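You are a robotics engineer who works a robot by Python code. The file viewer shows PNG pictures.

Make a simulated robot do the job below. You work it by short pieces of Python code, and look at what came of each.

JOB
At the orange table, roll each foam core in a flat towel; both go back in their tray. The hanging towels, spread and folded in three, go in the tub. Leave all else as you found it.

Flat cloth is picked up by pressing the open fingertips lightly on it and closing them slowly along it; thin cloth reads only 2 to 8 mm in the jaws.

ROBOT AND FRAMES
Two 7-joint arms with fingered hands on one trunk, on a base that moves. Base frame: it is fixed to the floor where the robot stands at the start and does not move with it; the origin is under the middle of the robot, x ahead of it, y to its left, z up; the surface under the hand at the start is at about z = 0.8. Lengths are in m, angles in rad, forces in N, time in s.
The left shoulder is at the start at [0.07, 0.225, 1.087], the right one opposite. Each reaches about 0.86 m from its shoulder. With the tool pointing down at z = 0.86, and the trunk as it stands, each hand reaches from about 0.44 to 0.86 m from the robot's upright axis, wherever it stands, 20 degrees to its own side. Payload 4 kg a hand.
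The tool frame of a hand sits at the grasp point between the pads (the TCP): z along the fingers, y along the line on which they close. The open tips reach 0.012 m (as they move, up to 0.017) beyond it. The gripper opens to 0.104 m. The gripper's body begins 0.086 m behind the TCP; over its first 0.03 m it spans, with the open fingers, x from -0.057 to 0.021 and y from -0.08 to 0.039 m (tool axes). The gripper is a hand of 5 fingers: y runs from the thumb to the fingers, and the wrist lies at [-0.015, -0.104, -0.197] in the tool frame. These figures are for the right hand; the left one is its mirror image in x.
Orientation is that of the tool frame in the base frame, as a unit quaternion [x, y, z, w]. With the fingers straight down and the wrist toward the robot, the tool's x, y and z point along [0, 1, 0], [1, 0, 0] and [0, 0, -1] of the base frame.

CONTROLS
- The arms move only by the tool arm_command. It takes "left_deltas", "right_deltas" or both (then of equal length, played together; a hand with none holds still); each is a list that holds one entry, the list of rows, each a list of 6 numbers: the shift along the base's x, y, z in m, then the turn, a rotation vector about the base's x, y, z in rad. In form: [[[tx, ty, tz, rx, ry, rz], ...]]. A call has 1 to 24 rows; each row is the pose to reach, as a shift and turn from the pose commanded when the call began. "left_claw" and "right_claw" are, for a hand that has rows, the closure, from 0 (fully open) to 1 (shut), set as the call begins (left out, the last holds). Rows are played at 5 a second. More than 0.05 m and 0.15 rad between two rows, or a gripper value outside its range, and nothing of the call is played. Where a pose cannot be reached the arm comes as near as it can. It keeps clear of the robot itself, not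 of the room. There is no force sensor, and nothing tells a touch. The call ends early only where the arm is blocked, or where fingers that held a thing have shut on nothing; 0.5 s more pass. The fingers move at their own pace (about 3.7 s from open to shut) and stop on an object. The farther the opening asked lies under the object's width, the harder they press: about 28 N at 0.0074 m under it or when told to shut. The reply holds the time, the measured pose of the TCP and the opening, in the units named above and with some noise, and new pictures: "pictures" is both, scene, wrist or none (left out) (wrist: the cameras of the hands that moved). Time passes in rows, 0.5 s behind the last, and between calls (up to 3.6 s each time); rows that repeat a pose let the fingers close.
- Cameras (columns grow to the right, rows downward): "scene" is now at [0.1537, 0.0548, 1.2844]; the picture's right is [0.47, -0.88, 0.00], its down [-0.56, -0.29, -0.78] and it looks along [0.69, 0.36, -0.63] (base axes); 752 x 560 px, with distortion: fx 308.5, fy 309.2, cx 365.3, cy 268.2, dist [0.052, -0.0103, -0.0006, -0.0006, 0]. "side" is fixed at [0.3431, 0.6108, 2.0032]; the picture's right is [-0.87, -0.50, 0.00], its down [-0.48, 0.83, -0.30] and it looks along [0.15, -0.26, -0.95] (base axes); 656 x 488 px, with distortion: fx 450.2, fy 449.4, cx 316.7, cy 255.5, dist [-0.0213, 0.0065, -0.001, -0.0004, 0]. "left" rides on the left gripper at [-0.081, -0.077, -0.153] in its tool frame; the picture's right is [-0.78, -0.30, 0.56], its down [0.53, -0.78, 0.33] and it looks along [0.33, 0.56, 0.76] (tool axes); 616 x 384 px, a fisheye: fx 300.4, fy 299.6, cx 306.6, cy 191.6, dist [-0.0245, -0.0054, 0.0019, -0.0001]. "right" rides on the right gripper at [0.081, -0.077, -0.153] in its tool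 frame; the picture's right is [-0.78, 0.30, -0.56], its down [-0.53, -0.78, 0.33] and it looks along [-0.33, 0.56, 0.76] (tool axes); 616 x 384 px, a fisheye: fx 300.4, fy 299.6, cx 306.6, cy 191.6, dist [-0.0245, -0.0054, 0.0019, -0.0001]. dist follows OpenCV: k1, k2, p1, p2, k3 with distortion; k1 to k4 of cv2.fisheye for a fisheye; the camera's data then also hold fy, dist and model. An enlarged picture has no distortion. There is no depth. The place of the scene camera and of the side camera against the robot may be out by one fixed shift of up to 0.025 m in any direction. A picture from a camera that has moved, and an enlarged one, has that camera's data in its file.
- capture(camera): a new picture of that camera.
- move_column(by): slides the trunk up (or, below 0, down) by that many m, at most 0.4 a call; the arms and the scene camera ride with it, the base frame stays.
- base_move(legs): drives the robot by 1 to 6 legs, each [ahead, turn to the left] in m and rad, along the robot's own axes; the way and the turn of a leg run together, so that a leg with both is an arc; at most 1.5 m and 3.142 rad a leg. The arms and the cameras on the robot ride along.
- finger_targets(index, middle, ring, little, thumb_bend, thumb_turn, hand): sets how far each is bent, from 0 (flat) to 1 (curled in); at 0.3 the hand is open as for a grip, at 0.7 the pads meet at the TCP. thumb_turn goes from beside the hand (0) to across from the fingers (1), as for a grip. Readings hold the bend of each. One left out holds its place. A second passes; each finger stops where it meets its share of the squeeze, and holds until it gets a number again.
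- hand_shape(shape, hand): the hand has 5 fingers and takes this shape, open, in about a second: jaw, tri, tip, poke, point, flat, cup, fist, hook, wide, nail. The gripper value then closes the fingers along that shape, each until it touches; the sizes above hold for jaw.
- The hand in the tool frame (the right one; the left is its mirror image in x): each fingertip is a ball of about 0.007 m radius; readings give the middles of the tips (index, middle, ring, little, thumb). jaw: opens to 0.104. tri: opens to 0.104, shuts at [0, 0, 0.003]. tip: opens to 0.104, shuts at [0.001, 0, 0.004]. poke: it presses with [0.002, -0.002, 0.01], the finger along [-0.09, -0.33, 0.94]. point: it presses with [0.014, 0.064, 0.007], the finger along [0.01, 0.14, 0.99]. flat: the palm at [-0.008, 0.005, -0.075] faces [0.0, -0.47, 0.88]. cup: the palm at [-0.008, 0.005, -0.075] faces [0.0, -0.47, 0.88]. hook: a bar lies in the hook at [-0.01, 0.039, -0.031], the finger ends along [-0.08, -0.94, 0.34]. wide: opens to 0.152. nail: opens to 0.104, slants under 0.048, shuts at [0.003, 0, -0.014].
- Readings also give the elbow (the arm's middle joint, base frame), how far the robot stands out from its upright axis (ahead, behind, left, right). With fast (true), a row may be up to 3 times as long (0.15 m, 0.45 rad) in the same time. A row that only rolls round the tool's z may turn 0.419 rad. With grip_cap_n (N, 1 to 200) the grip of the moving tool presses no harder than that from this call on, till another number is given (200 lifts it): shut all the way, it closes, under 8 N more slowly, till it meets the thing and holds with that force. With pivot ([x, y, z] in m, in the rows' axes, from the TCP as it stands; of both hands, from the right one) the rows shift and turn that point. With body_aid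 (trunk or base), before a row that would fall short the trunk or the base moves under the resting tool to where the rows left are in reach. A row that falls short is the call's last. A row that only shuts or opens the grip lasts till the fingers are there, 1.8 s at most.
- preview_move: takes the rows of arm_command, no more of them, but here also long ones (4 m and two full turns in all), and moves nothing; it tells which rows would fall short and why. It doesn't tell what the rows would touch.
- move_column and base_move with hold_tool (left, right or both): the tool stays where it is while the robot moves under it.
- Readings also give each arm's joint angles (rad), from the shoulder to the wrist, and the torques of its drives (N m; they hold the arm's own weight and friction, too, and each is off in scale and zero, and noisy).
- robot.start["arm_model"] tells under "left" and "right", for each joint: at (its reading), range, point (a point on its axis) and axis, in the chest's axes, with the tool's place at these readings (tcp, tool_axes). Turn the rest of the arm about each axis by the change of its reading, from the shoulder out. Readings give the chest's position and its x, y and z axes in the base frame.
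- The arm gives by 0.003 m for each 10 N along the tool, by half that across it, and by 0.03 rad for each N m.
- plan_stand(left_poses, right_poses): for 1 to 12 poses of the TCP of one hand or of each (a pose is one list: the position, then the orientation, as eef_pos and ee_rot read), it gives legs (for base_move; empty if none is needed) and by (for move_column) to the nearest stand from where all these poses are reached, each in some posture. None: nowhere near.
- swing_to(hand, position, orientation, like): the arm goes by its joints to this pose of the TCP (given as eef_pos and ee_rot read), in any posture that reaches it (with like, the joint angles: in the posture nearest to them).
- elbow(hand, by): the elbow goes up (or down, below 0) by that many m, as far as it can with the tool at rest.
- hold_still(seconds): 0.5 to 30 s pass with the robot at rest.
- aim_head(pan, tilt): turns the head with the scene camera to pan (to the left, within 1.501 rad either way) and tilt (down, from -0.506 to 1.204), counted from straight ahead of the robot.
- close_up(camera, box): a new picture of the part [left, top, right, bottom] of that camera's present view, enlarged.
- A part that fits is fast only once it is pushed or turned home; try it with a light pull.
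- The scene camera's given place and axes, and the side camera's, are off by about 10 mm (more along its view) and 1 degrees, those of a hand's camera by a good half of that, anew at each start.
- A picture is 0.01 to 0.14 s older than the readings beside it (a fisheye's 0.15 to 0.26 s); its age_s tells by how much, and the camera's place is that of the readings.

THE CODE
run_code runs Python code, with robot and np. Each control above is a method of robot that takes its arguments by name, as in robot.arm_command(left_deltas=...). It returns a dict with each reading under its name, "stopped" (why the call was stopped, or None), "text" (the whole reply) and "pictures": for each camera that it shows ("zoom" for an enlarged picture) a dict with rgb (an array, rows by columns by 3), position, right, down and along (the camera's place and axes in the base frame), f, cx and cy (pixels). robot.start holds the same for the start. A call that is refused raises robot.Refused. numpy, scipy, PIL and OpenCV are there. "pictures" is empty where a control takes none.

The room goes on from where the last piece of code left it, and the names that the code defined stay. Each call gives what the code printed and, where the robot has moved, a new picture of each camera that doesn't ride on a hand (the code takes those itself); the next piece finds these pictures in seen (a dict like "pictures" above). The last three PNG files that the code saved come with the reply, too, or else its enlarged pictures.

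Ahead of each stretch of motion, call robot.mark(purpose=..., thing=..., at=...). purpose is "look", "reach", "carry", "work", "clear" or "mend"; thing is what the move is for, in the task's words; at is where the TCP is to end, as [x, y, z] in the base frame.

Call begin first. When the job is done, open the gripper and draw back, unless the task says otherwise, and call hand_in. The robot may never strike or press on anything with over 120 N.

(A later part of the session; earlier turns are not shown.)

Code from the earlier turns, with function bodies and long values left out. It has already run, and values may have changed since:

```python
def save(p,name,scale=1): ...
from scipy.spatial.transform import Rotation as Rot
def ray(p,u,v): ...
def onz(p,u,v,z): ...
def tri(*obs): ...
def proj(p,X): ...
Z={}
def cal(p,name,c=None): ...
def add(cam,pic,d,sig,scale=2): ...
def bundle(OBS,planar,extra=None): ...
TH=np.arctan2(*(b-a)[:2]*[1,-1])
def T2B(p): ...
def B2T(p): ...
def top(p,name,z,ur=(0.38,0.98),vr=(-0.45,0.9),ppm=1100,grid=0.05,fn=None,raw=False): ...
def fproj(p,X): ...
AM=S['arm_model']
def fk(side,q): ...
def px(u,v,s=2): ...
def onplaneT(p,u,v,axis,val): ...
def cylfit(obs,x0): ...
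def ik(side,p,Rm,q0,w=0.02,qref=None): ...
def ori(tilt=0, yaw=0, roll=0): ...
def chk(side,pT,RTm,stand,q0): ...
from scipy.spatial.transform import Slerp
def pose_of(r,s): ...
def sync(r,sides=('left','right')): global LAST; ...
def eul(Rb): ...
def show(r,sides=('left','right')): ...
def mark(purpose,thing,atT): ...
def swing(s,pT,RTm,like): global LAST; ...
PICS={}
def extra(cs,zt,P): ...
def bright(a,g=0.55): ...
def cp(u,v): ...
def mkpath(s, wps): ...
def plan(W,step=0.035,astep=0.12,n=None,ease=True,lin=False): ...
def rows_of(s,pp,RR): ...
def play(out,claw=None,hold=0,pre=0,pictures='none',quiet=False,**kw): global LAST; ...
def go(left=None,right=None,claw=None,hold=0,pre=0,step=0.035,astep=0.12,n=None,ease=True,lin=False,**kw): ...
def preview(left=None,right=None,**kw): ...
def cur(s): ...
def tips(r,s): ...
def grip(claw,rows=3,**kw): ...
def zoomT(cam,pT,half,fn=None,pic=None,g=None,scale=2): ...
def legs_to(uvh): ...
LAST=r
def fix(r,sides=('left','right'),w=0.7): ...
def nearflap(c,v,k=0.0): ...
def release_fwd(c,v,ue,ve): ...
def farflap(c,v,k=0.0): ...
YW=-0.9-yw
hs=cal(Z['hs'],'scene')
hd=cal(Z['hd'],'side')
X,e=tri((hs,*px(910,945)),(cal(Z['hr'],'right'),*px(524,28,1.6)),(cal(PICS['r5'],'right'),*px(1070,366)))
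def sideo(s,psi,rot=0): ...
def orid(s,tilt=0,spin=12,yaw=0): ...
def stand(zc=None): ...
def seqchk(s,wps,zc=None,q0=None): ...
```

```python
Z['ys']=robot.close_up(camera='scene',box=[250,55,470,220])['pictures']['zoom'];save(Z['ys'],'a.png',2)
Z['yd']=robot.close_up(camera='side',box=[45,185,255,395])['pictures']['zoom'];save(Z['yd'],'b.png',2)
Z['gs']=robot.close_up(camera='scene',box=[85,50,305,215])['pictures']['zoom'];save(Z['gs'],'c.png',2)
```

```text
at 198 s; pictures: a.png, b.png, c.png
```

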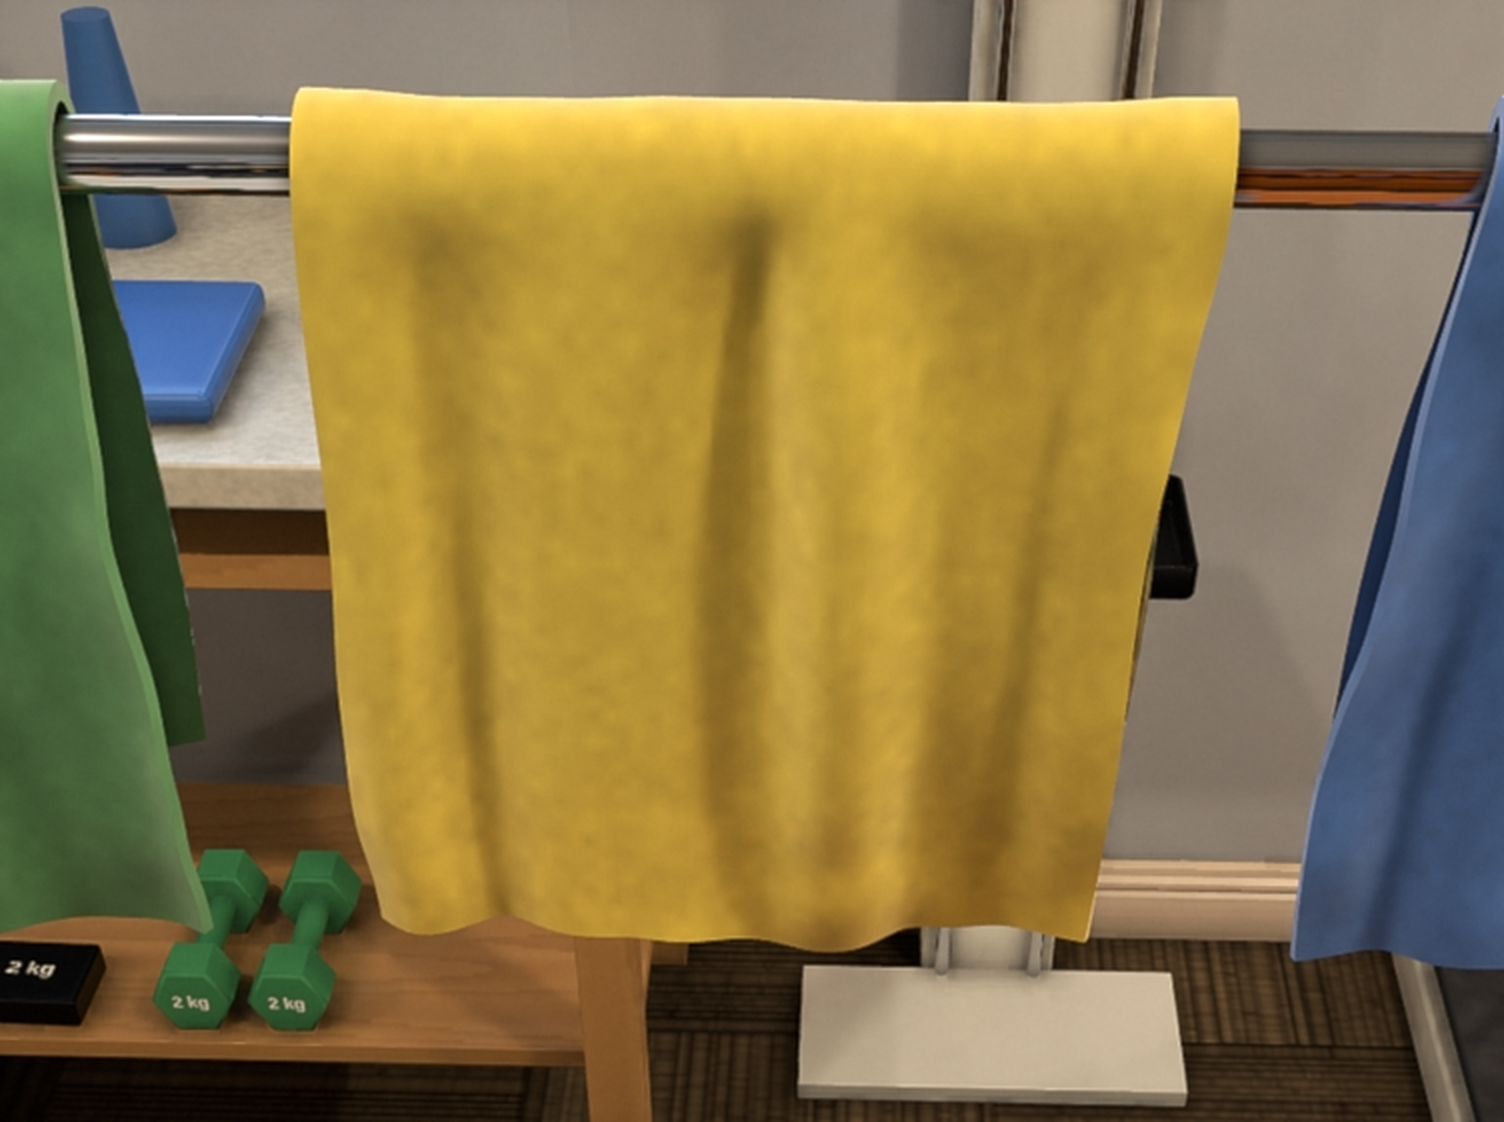

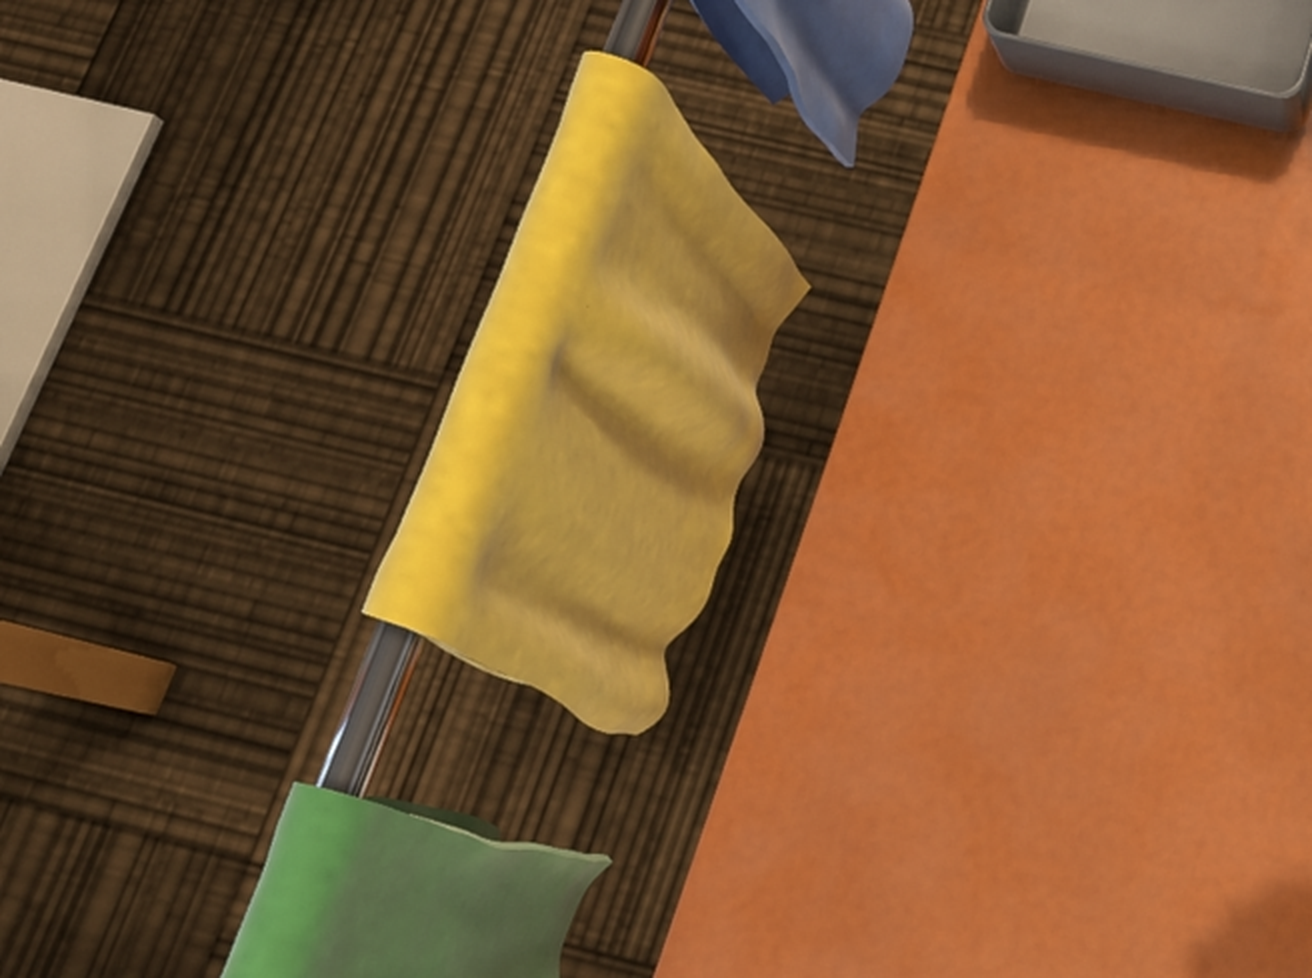

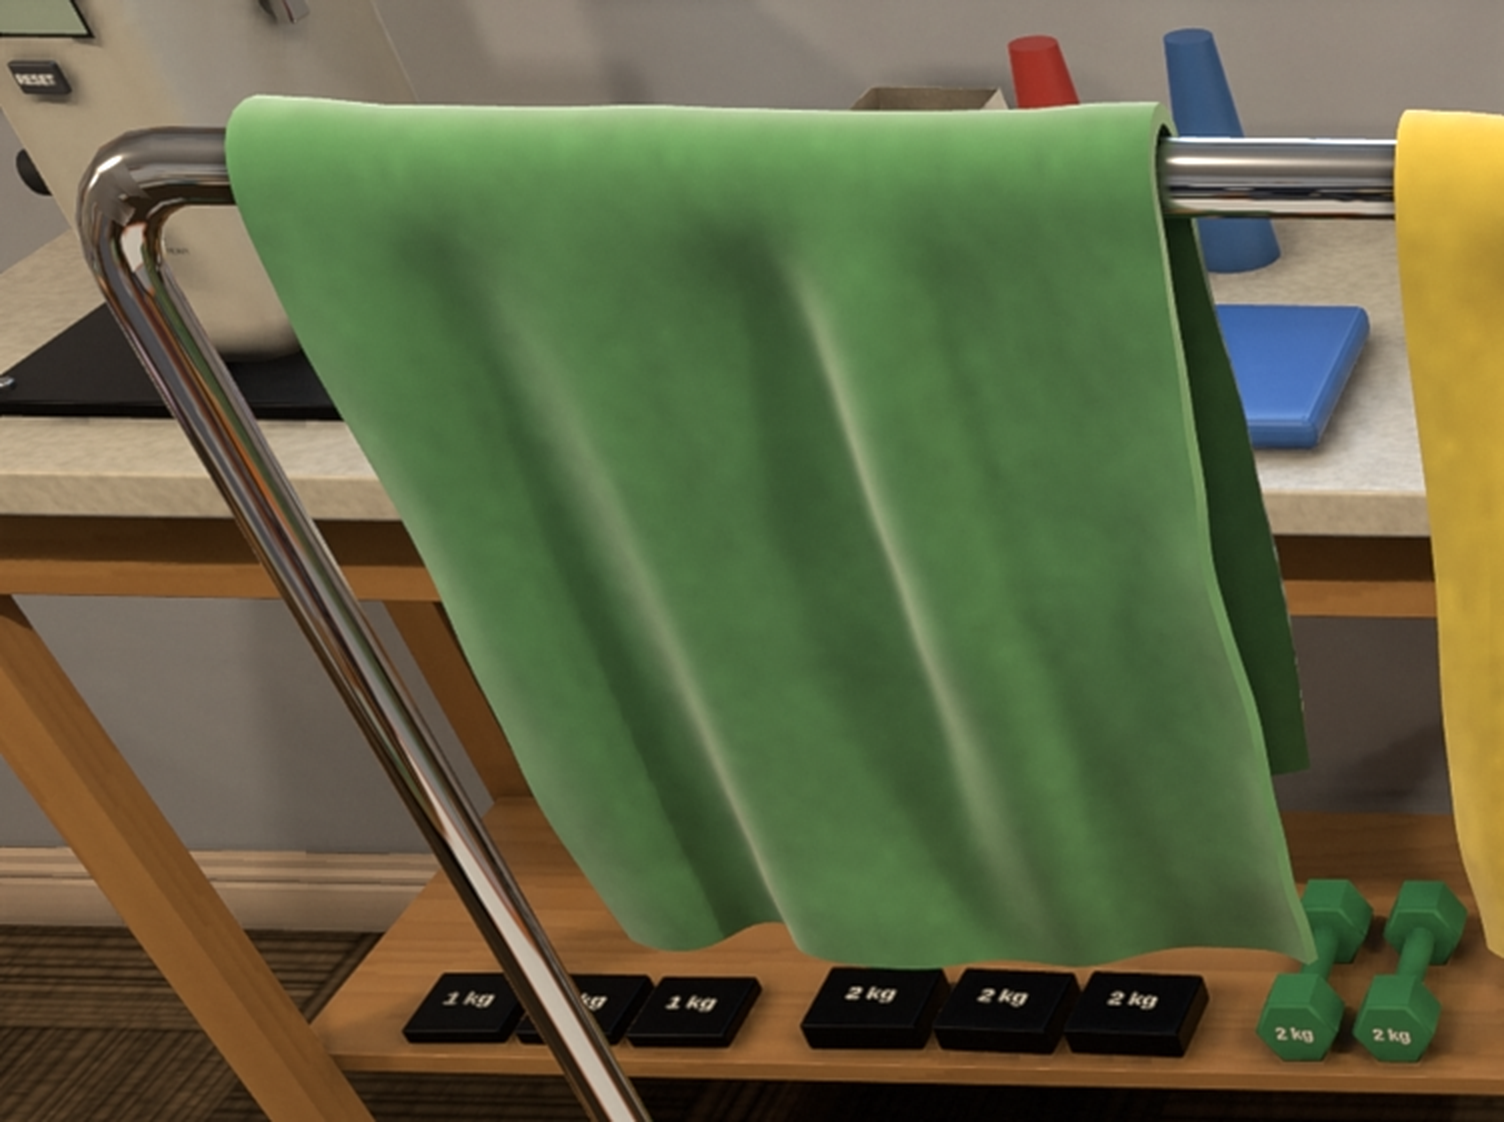

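```python
rs=robot.capture(camera='scene'); rd=robot.capture(camera='side')
save(rs['pictures']['scene'],'s.png',2); save(rd['pictures']['side'],'d.png',2)
print(rs['text'])
```

```text
taken
at 198 s; pictures: s.png, d.png
```

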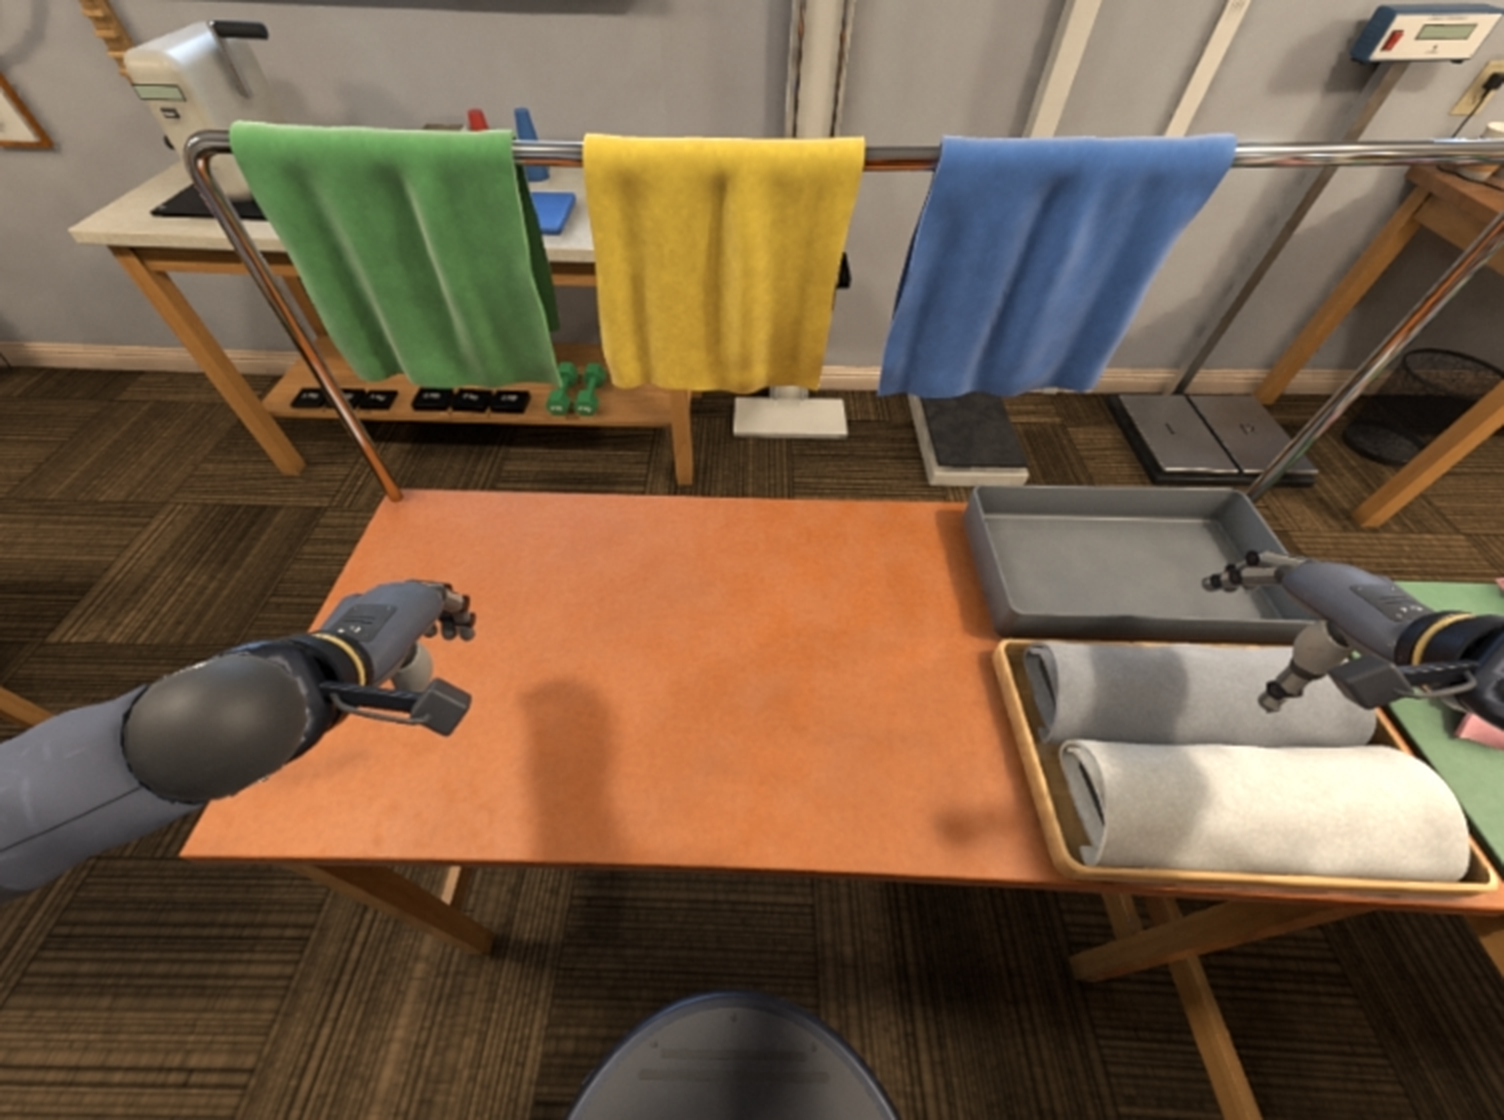

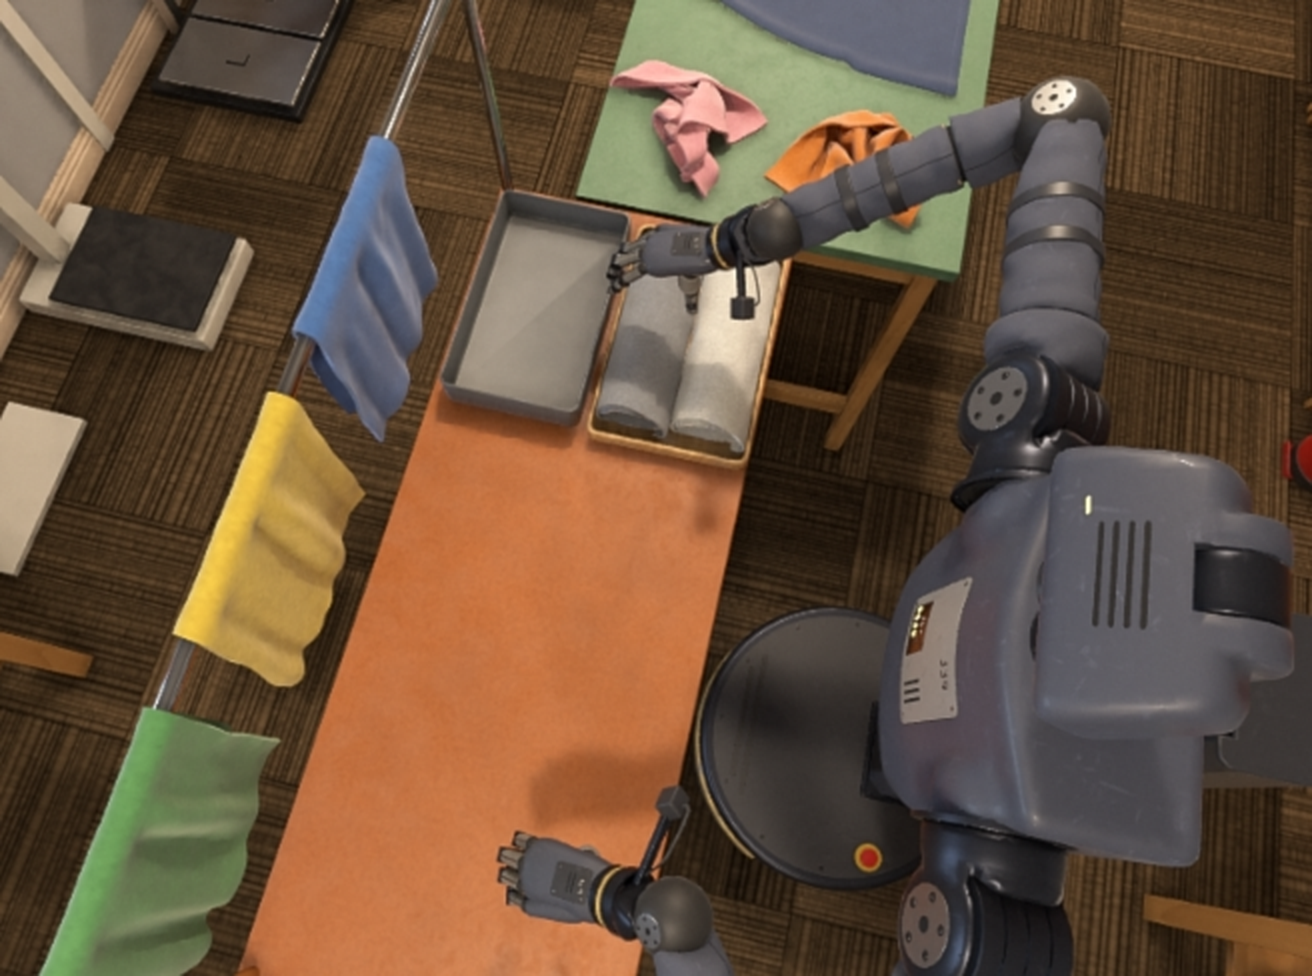

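```python
save(Z['ys'],'a.png',2); save(Z['yd'],'b.png',2)
print(LAST['text'])
```

```text
time_s: 198.1
left_eef_pos: [0.396, 0.7179, 0.9404]
left_ee_rot: [0.6, 0.796, 0.069, 0.052]
left_opening: 0.0425
left_shape: jaw
left_bend: [0.54, 0.54, 0.54, 0.54, 0.54, 1.0]
left_fingertips: [[-0.0055, 0.0277, 0.004], [0.01, 0.0282, 0.0035], [0.0269, 0.028, 0.0], [0.0433, 0.0304, -0.0125], [-0.0003, -0.0291, 0.0033]]
left_joint angles: [0.286, 1.218, -0.728, 2.391, 0.302, -1.138, 1.161]
left_joint torques: [6.99, 8.79, 5.52, 3.47, -0.71, 0.36, 0.0]
left_elbow: [0.013, 0.882, 1.134]
right_eef_pos: [0.6457, 0.037, 0.9351]
right_ee_rot: [0.58, 0.808, 0.085, 0.061]
right_opening: 0.0955
right_shape: jaw
right_bend: [0.33, 0.33, 0.33, 0.34, 0.33, 0.97]
right_fingertips: [[0.0062, 0.0561, 0.0038], [-0.0112, 0.055, 0.0039], [-0.0274, 0.055, -0.0002], [-0.0428, 0.0543, -0.0166], [0.0004, -0.0554, 0.0026]]
right_joint angles: [0.572, 1.649, -1.107, 1.941, 0.595, -0.325, 1.023]
right_joint torques: [6.01, 11.75, 6.11, 0.61, -0.26, 0.29, 0.0]
right_elbow: [0.289, -0.169, 1.262]
right joints allow a turn about the tool's z of: [2.618, 0.0]
trunk travel left (down, up): [-0.746, 0.194]
robot x, y, heading: [0.0578, 0.3393, 0.299]
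stands out: [0.54, 0.27, 0.6, 0.62]
chest position: [0.0551, 0.34, 1.2508]
chest axes: [[0.9554, 0.2954, 0.0], [-0.2954, 0.9554, 0.0], [0.0, -0.0001, 1.0]]
head pan, tilt: [0.002, 0.85]
at 198 s; pictures: a.png, b.png
```

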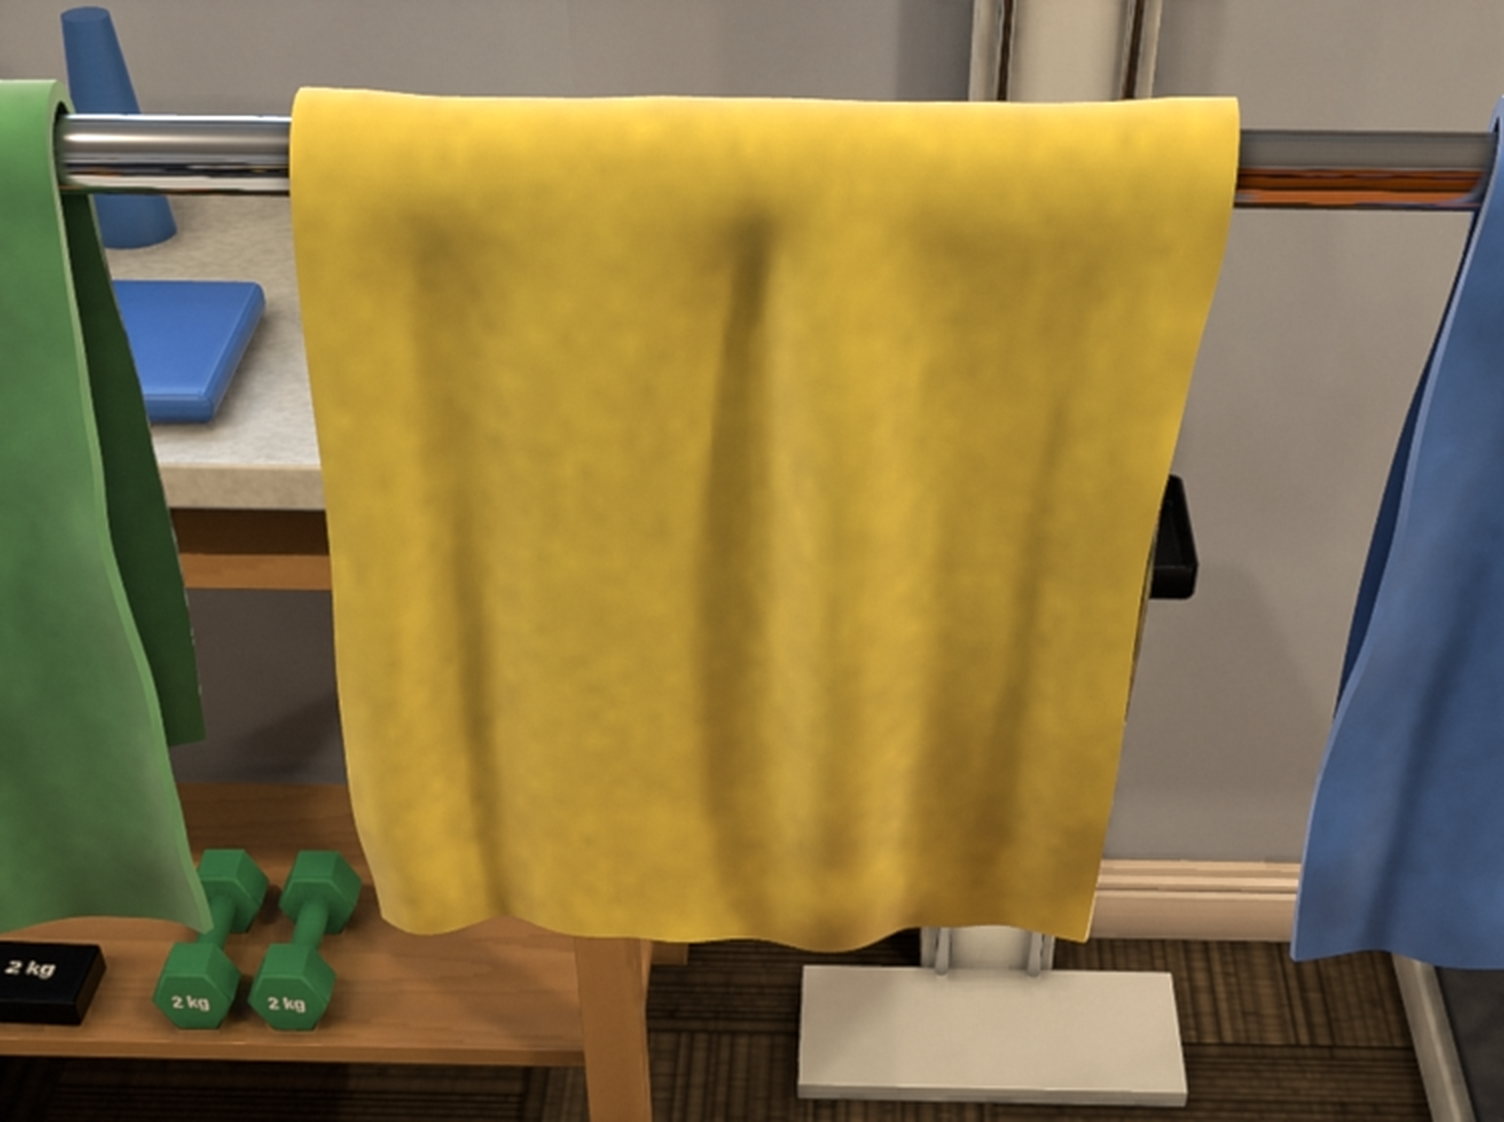

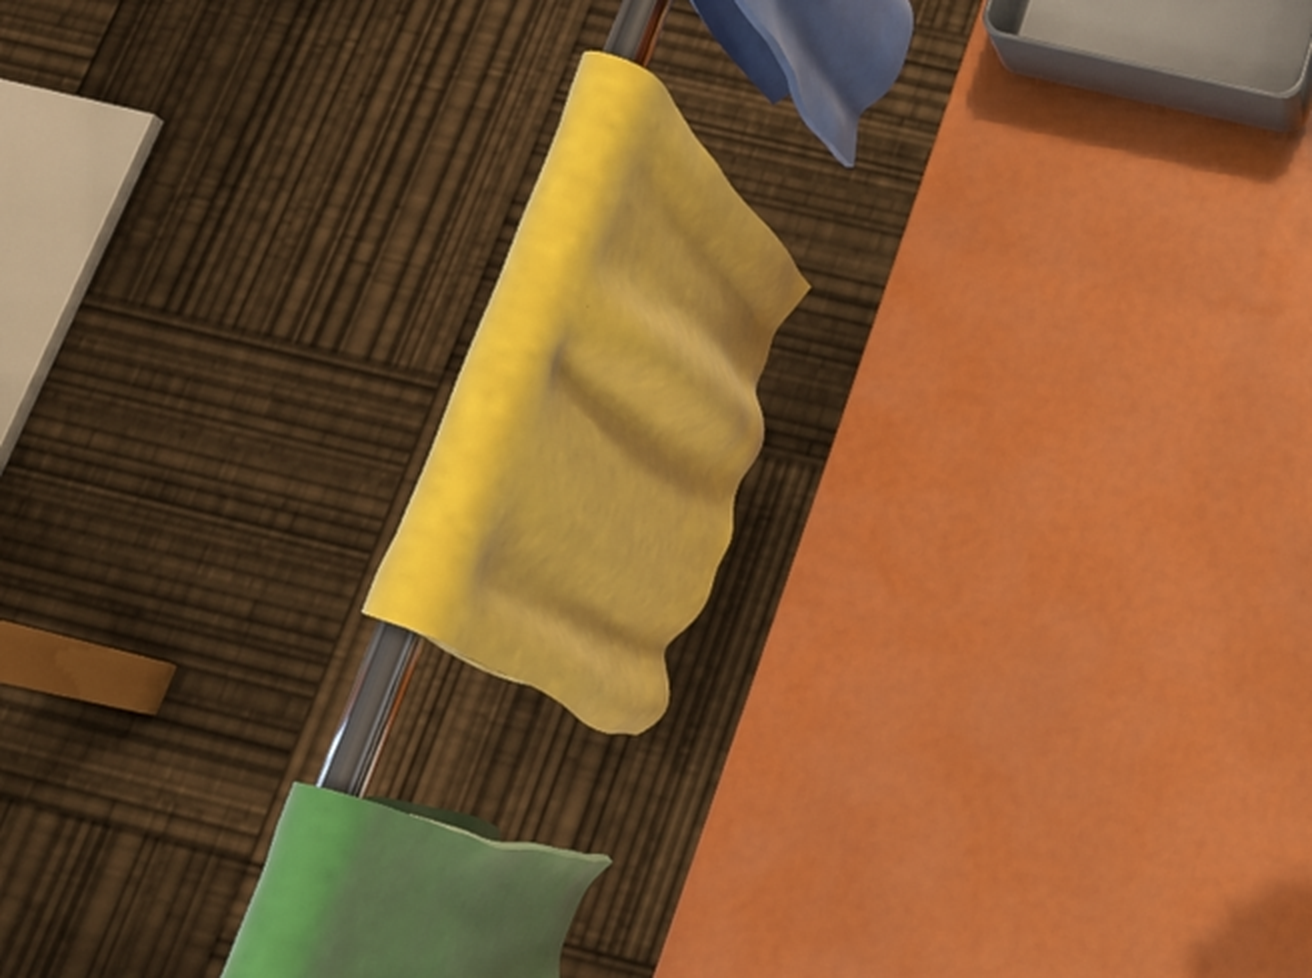

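```python
ys=cal(Z['ys'],'scene'); yd=cal(Z['yd'],'side')
X,e=tri((ys,*px(1087,941)),(yd,*px(811,287))); print('right',B2T(X),e)
X,e=tri((ys,*px(382,916)),(yd,*px(636,735))); print('left',B2T(X),e)
X,e=tri((ys,*px(382,916)),(yd,*px(610,733))); print('left',B2T(X),e)
print('side edge on z=1.012')
for p in [(811,287),(790,312),(770,350),(757,390),(764,430),(733,510),(725,555),(700,610),(665,655),(668,700),(640,734),(610,733)]:
    print(p,B2T(onz(yd,*px(*p),1.012)).round(4))
print('scene edge on z=1.012')
for p in [(1087,941),(1030,932),(960,924),(900,935),(830,951),(740,938),(650,941),(570,934),(505,916),(425,935),(382,916)]:
    print(p,B2T(onz(ys,*px(*p),1.012)).round(4))
print('left side edge (scene) on u=0.90')
for p in [(382,916),(352,820),(337,700),(328,520),(300,300)]:
    print(p,onplaneT(ys,*px(*p),0,0.90).round(4))
print('left side edge (side) on v=0.475')
for p in [(610,733),(570,712),(535,684),(470,660),(420,632)]:
    print(p,onplaneT(yd,*px(*p),0,0.90).round(4))
print('right side edge (scene) on u=0.90')
for p in [(1087,941),(1105,820),(1127,700),(1160,520),(1210,280)]:
    print(p,onplaneT(ys,*px(*p),0,0.897).round(4))
print(B2T(ys['position']),B2T(yd['position']))
```

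```text
right [0.8941 0.237  1.0132] 0.00019800250070267696
left [0.9047 0.4726 1.0101] 2.585310351171614e-05
left [0.9214 0.4756 0.9986] 0.0012601476833897125
side edge on z=1.012
(811, 287) [0.8945 0.2369 1.012 ]
(790, 312) [0.9007 0.2522 1.012 ]
(770, 350) [0.9041 0.2739 1.012 ]
(757, 390) [0.9036 0.2955 1.012 ]
(764, 430) [0.8934 0.3145 1.012 ]
(733, 510) [0.895  0.3571 1.012 ]
(725, 555) [0.8914 0.3795 1.012 ]
(700, 610) [0.8942 0.4082 1.012 ]
(665, 655) [0.9035 0.433  1.012 ]
(668, 700) [0.8947 0.4533 1.012 ]
(640, 734) [0.9023 0.4718 1.012 ]
(610, 733) [0.9165 0.4747 1.012 ]
scene edge on z=1.012
(1087, 941) [0.8958 0.2365 1.012 ]
(1030, 932) [0.9002 0.2552 1.012 ]
(960, 924) [0.9039 0.2784 1.012 ]
(900, 935) [0.8972 0.2984 1.012 ]
(830, 951) [0.8877 0.3215 1.012 ]
(740, 938) [0.8938 0.3515 1.012 ]
(650, 941) [0.8913 0.3812 1.012 ]
(570, 934) [0.8942 0.408  1.012 ]
(505, 916) [0.9035 0.4307 1.012 ]
(425, 935) [0.8922 0.456  1.012 ]
(382, 916) [0.9022 0.4719 1.012 ]
left side edge (scene) on u=0.90
(382, 916) [0.9    0.4713 1.0136]
(352, 820) [0.9    0.4757 1.0502]
(337, 700) [0.9    0.4738 1.0924]
(328, 520) [0.9    0.4674 1.1487]
(300, 300) [0.9    0.4651 1.2081]
left side edge (side) on v=0.475
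(610, 733) [0.9    0.4754 1.0525]
(570, 712) [0.9    0.4717 1.1023]
(535, 684) [0.9    0.465  1.1452]
(470, 660) [0.9    0.464  1.2077]
(420, 632) [0.9    0.4601 1.2529]
right side edge (scene) on u=0.90
(1087, 941) [0.897  0.2364 1.0112]
(1105, 820) [0.897  0.2357 1.0572]
(1127, 700) [0.897  0.2339 1.0986]
(1160, 520) [0.897  0.2314 1.1539]
(1210, 280) [0.897  0.227  1.2172]
[0.3098 0.319  1.4395] [0.5051 0.4919 2.022 ]
at 198 s; pictures: none, as the robot has not moved
```

```python
zg=1.036
WR=[((0.72,0.10,1.01),Slerp([0,1],Rot.from_matrix([cur('right')[1],sideo('right',35)]))(0.62).as_matrix()),((0.83,0.232,zg),sideo('right',35)),((0.893,0.240,zg),sideo('right',42)),((0.898,0.262,zg),sideo('right',50))]
WL=[((0.72,0.52,1.01),Slerp([0,1],Rot.from_matrix([cur('left')[1],sideo('left',35)]))(0.62).as_matrix()),((0.83,0.478,zg),sideo('left',35)),((0.897,0.471,zg),sideo('left',42)),((0.900,0.449,zg),sideo('left',50))]
preview(left=WL,right=WR)
seqchk('right',WR); seqchk('left',WL)
print(np.array(AM['right']['range']))
def pair(u,vc,z,sep,psi,rot): return ((u,vc+sep/2,z),sideo('left',psi,rot)),((u,vc-sep/2,z),sideo('right',psi,rot))
seq=[pair(0.78,0.355,1.09,0.19,50,15),pair(0.68,0.35,1.26,0.19,50,30),pair(0.60,0.34,1.33,0.19,50,45),pair(0.84,0.33,1.27,0.19,50,45),pair(0.64,0.33,1.05,0.19,50,50),pair(0.44,0.33,0.845,0.19,50,55)]
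preview(left=WL+[a for a,b in seq],right=WR+[b for a,b in seq])
seqchk('right',WR+[b for a,b in seq]); seqchk('left',WL+[a for a,b in seq])
```

```text
every row is in reach
left fingertips at the last pose, as now bent (base frame): [[0.759, 0.702, 1.042], [0.759, 0.702, 1.026], [0.755, 0.705, 1.009], [0.747, 0.713, 0.993], [0.726, 0.656, 1.036]]
right fingertips at the last pose, as now bent (base frame): [[0.842, 0.482, 1.042], [0.842, 0.483, 1.025], [0.84, 0.48, 1.008], [0.833, 0.465, 0.993], [0.74, 0.527, 1.036]]
   right [0.72 0.1  1.01] [ 0.05  0.71 -0.28  2.12  0.   -0.69  1.72] 0.0 elbow [ 0.26 -0.12  1.  ]
   right [0.83  0.232 1.036] [ 0.22 -0.33 -0.01  1.64 -0.47 -0.29  1.7 ] 0.0 elbow [0.31 0.2  0.95]
   right [0.893 0.24  1.036] [ 0.43 -0.18 -0.06  1.38 -0.24 -0.25  1.67] 0.0 elbow [0.37 0.15 0.96]
   right [0.898 0.262 1.036] [ 0.49 -0.03 -0.22  1.32  0.   -0.23  1.64] 0.0 elbow [0.39 0.11 0.97]
   left [0.72 0.52 1.01] [ 0.1   0.63 -0.3   2.1   0.05 -0.73  1.62] 0.0 elbow [0.26 0.73 0.98]
   left [0.83  0.478 1.036] [ 0.23 -0.09 -0.03  1.68 -0.21 -0.34  1.69] 0.0 elbow [0.31 0.51 0.94]
   left [0.897 0.471 1.036] [ 0.46  0.06 -0.14  1.37  0.02 -0.25  1.66] 0.0 elbow [0.38 0.56 0.96]
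   left [0.9   0.449 1.036] [ 0.53  0.2  -0.33  1.31  0.26 -0.19  1.65] 0.0 elbow [0.39 0.6  0.98]
[[-1.1519  2.9671]
 [-0.4014  2.5656]
 [-2.5656  2.5656]
 [ 0.0349  2.5133]
 [-2.8623  2.8623]
 [-2.0071  2.0071]
 [-3.002   3.002 ]]
every row is in reach
left fingertips at the last pose, as now bent (base frame): [[0.318, 0.55, 0.829], [0.306, 0.546, 0.82], [0.29, 0.545, 0.812], [0.271, 0.55, 0.808], [0.299, 0.507, 0.862]]
right fingertips at the last pose, as now bent (base frame): [[0.396, 0.325, 0.812], [0.382, 0.322, 0.802], [0.369, 0.315, 0.794], [0.354, 0.298, 0.795], [0.324, 0.379, 0.879]]
   right [0.72 0.1  1.01] [ 0.05  0.71 -0.28  2.12  0.   -0.69  1.72] 0.0 elbow [ 0.26 -0.12  1.  ]
   right [0.83  0.232 1.036] [ 0.22 -0.33 -0.01  1.64 -0.47 -0.29  1.7 ] 0.0 elbow [0.31 0.2  0.95]
   right [0.893 0.24  1.036] [ 0.43 -0.18 -0.06  1.38 -0.24 -0.25  1.67] 0.0 elbow [0.37 0.15 0.96]
   right [0.898 0.262 1.036] [ 0.49 -0.03 -0.22  1.32  0.   -0.23  1.64] 0.0 elbow [0.39 0.11 0.97]
   right [0.78 0.26 1.09] [ 0.31 -0.01 -0.26  1.98 -0.02 -0.97  1.72] 0.0 elbow [0.34 0.1  0.94]
   right [0.68  0.255 1.26 ] [ 0.92  0.18 -0.41  2.29  0.33 -1.99  2.17] 0.0001 elbow [0.49 0.04 1.07]
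   right [0.6   0.245 1.33 ] [ 1.61  0.58 -0.73  2.23  1.3  -1.99  2.89] 0.0 elbow [ 0.51 -0.08  1.28]
   right [0.84  0.235 1.27 ] [ 1.41  0.45 -0.8   1.52  0.89 -1.55  2.27] 0.0 elbow [ 0.53 -0.04  1.21]
   right [0.64  0.235 1.05 ] [ 0.65  0.66 -0.75  2.34  0.56 -1.62  2.58] 0.0 elbow [ 0.4  -0.1   1.04]
   right [0.44  0.235 0.845] [-0.22  0.77 -0.95  2.41 -0.26 -1.18  2.74] 0.0 elbow [ 0.18 -0.13  1.01]
   left [0.72 0.52 1.01] [ 0.1   0.63 -0.3   2.1   0.05 -0.73  1.62] 0.0 elbow [0.26 0.73 0.98]
   left [0.83  0.478 1.036] [ 0.23 -0.09 -0.03  1.68 -0.21 -0.34  1.69] 0.0 elbow [0.31 0.51 0.94]
   left [0.897 0.471 1.036] [ 0.46  0.06 -0.14  1.37  0.02 -0.25  1.66] 0.0 elbow [0.38 0.56 0.96]
   left [0.9   0.449 1.036] [ 0.53  0.2  -0.33  1.31  0.26 -0.19  1.65] 0.0 elbow [0.39 0.6  0.98]
   left [0.78 0.45 1.09] [ 0.34  0.29 -0.24  1.99  0.23 -0.91  1.8 ] 0.0 elbow [0.34 0.63 0.96]
   left [0.68  0.445 1.26 ] [ 0.86  0.27 -0.2   2.3   0.49 -1.95  2.03] 0.0 elbow [0.47 0.63 1.06]
   left [0.6   0.435 1.33 ] [ 1.5   0.68 -0.58  2.24  1.33 -1.99  2.74] 0.0 elbow [0.47 0.74 1.25]
   left [0.84  0.425 1.27 ] [ 1.37  0.45 -0.73  1.5   0.89 -1.56  2.18] 0.0 elbow [0.51 0.67 1.21]
   left [0.64  0.425 1.05 ] [ 0.59  0.71 -0.65  2.34  0.62 -1.56  2.49] 0.0 elbow [0.37 0.75 1.05]
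   left [0.44  0.425 0.845] [-0.35  0.83 -0.77  2.42 -0.16 -1.06  2.64] 0.0 elbow [0.14 0.77 1.03]
at 198 s; pictures: scene, side
```

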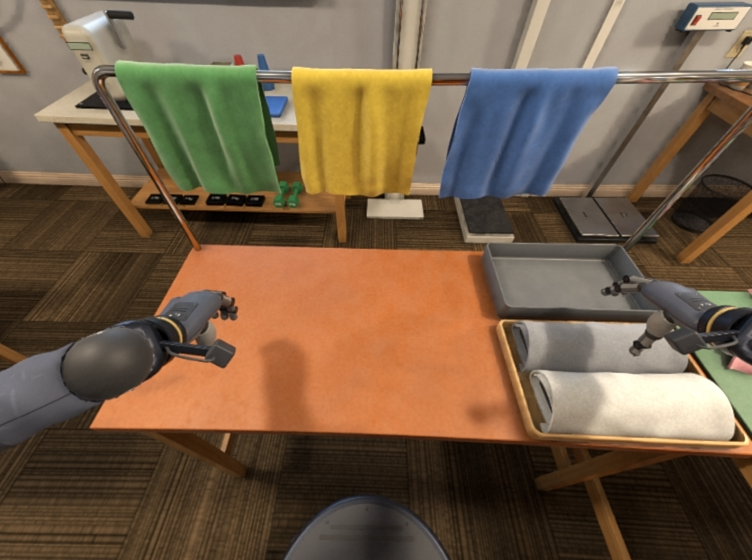

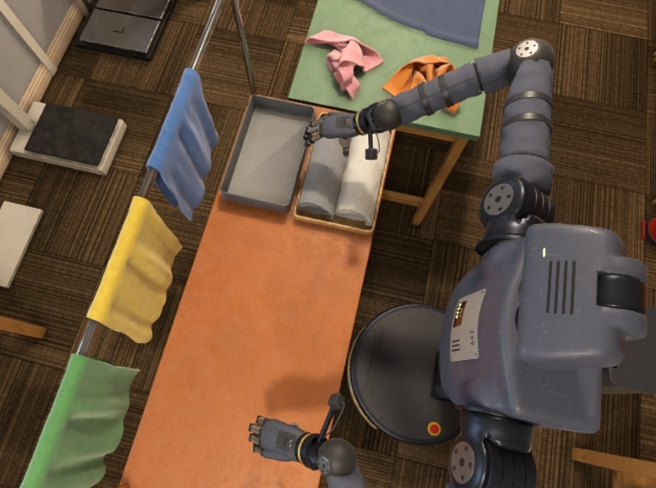

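```python
mark('reach','yellow hanging towel, bottom corners',(0.898,0.262,zg))
r=go(left=WL[:2]+[((0.868,0.475,zg),sideo('left',38))],right=WR[:2]+[((0.866,0.236,zg),sideo('right',38))],claw={'left':0.62,'right':0.62},step=0.04,astep=0.14,pictures='wrist')
print(tips(r,'left').round(3));print(tips(r,'right').round(3))
save(r['pictures']['left'],'l.png',2); save(r['pictures']['right'],'r.png',2)
```

```text
note: ["left joints allow a turn about the tool's z of: [5.411, -3.316]", "right joints allow a turn about the tool's z of: [3.84, -0.349]"]
rows 16
t 201.8 stopped None chest [0.0551, 0.3398, 1.2504]
  left T [0.8679 0.4742 1.0365] tilt/yaw/roll [-55.9 107.9 -89.8] err [-0.0001 -0.0008  0.0005] open 0.0409 
    q [0.379, 0.124, -0.239, 1.52, -0.417, -0.354, 2.169] tq [13.2, 0.71, 1.32, 7.41, -0.27, 0.9, -0.13] elbowT [0.35 0.58 0.95]
  right T [0.8666 0.2358 1.0362] tilt/yaw/roll [-117.1 -169.    89.9] err [ 0.0006 -0.0002  0.0002] open 0.0384 
    q [0.475, 0.201, -0.574, 1.503, -0.798, -0.6, 2.724] tq [12.95, 0.31, 2.01, 7.2, -0.55, 0.26, -0.07] elbowT [0.39 0.04 0.97]
[[0.888 0.493 1.043]
 [0.887 0.494 1.026]
 [0.885 0.496 1.01 ]
 [0.877 0.504 0.994]
 [0.853 0.451 1.037]]
[[0.886 0.218 1.043]
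 [0.886 0.218 1.026]
 [0.884 0.214 1.009]
 [0.875 0.206 0.994]
 [0.851 0.26  1.036]]
at 202 s; pictures: scene, side, l.png, r.png
```

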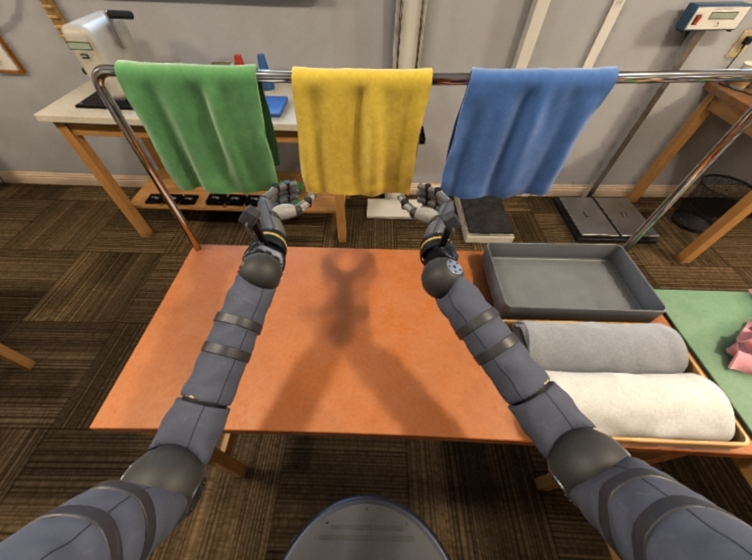

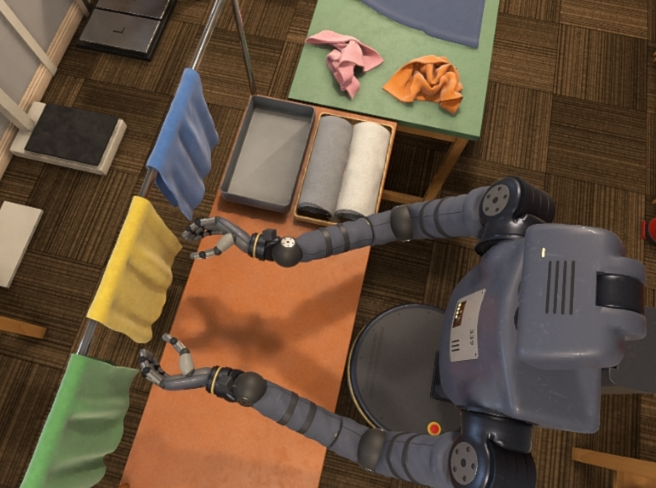

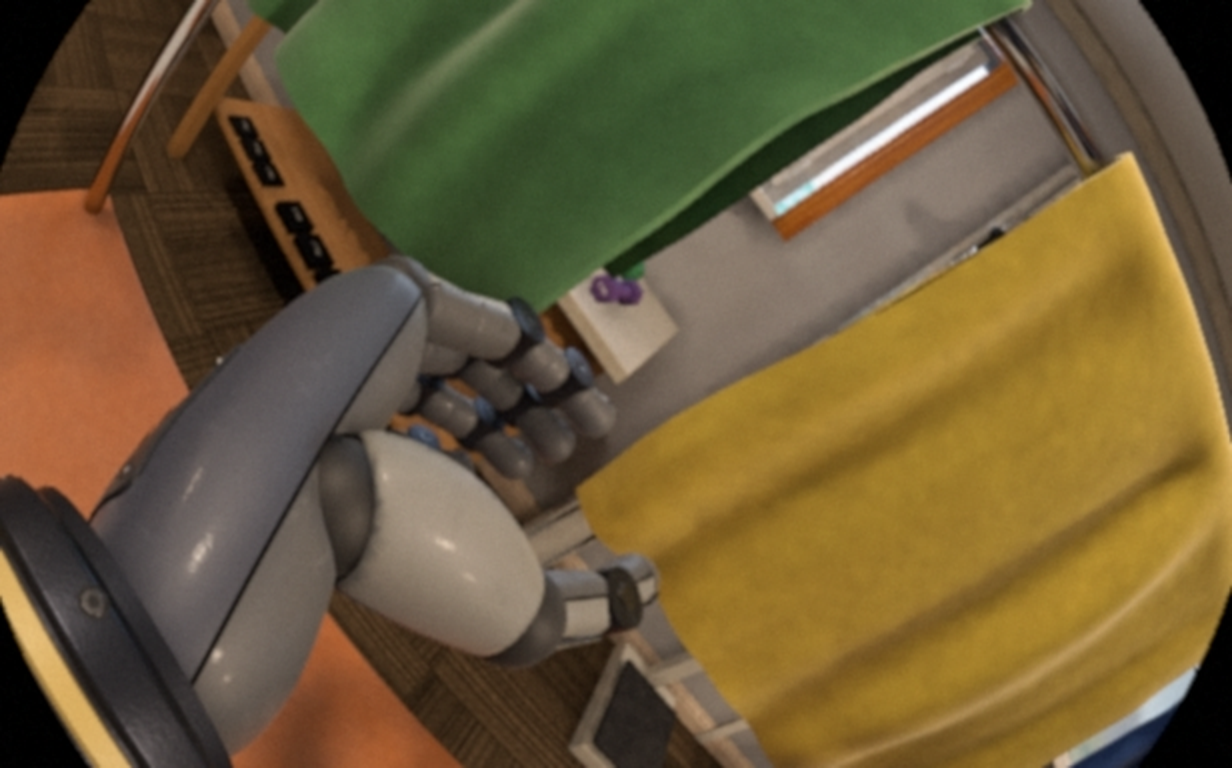

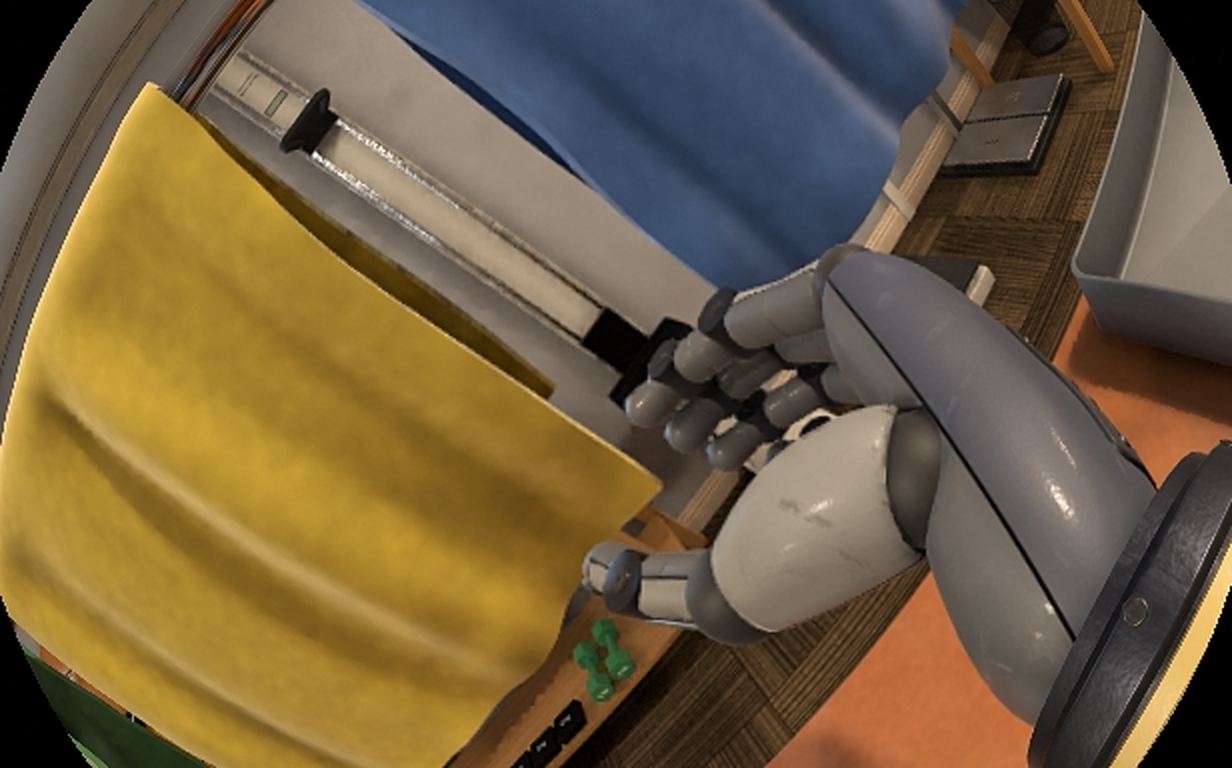

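```python
L=cal(r['pictures']['left'],'left');R=cal(r['pictures']['right'],'right')
X,e=tri((L,*px(578,490)),(yd,*px(636,735)),(ys,*px(382,916)));print(B2T(X),e)
X,e=tri((R,*px(662,486)),(yd,*px(811,287)),(ys,*px(1087,941)));print(B2T(X),e)
print('left edge at u=.903', [onplaneT(L,*px(*p),0,0.903).round(3) for p in [(578,490),(630,447),(700,405),(830,335)]])
WL2=[((0.898,0.471,zg),sideo('left',42)),((0.901,0.449,zg),sideo('left',50))]
WR2=[((0.893,0.240,zg),sideo('right',42)),((0.898,0.262,zg),sideo('right',50))]
preview(left=WL2+[a for a,b in seq],right=WR2+[b for a,b in seq])
seqchk('right',WR2+[b for a,b in seq])
```

```text
[0.9042 0.4729 1.0121] 0.0017166961371622238
[0.8932 0.2372 1.0154] 0.0012040539202313864
left edge at u=.903 [array([0.903, 0.474, 1.014]), array([0.903, 0.477, 1.041]), array([0.903, 0.477, 1.07 ]), array([0.903, 0.472, 1.118])]
every row is in reach
left fingertips at the last pose, as now bent (base frame): [[0.318, 0.549, 0.83], [0.304, 0.546, 0.82], [0.29, 0.545, 0.812], [0.272, 0.55, 0.809], [0.299, 0.508, 0.861]]
right fingertips at the last pose, as now bent (base frame): [[0.379, 0.34, 0.83], [0.366, 0.336, 0.82], [0.353, 0.329, 0.813], [0.34, 0.315, 0.809], [0.341, 0.365, 0.861]]
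   right [0.893 0.24  1.036] [ 0.5   0.1  -0.42  1.38 -0.7  -0.4   2.52] 0.0 elbow [0.39 0.07 0.97]
   right [0.898 0.262 1.036] [ 0.53  0.1  -0.41  1.32 -0.4  -0.26  2.25] 0.0 elbow [0.41 0.07 0.98]
   right [0.78 0.26 1.09] [ 0.4   0.22 -0.45  1.98 -0.04 -0.98  2.04] 0.0 elbow [0.36 0.03 0.96]
   right [0.68  0.255 1.26 ] [ 0.92  0.18 -0.41  2.29  0.33 -1.99  2.17] 0.0 elbow [0.49 0.04 1.07]
   right [0.6   0.245 1.33 ] [ 1.61  0.58 -0.73  2.23  1.3  -1.99  2.89] 0.0 elbow [ 0.51 -0.08  1.28]
   right [0.84  0.235 1.27 ] [ 1.41  0.44 -0.8   1.52  0.89 -1.55  2.27] 0.0 elbow [ 0.53 -0.04  1.21]
   right [0.64  0.235 1.05 ] [ 0.65  0.66 -0.75  2.34  0.56 -1.62  2.59] 0.0 elbow [ 0.4  -0.1   1.04]
   right [0.44  0.235 0.845] [-0.22  0.77 -0.96  2.41 -0.26 -1.18  2.74] 0.0 elbow [ 0.18 -0.13  1.01]
at 202 s; pictures: scene, side
```

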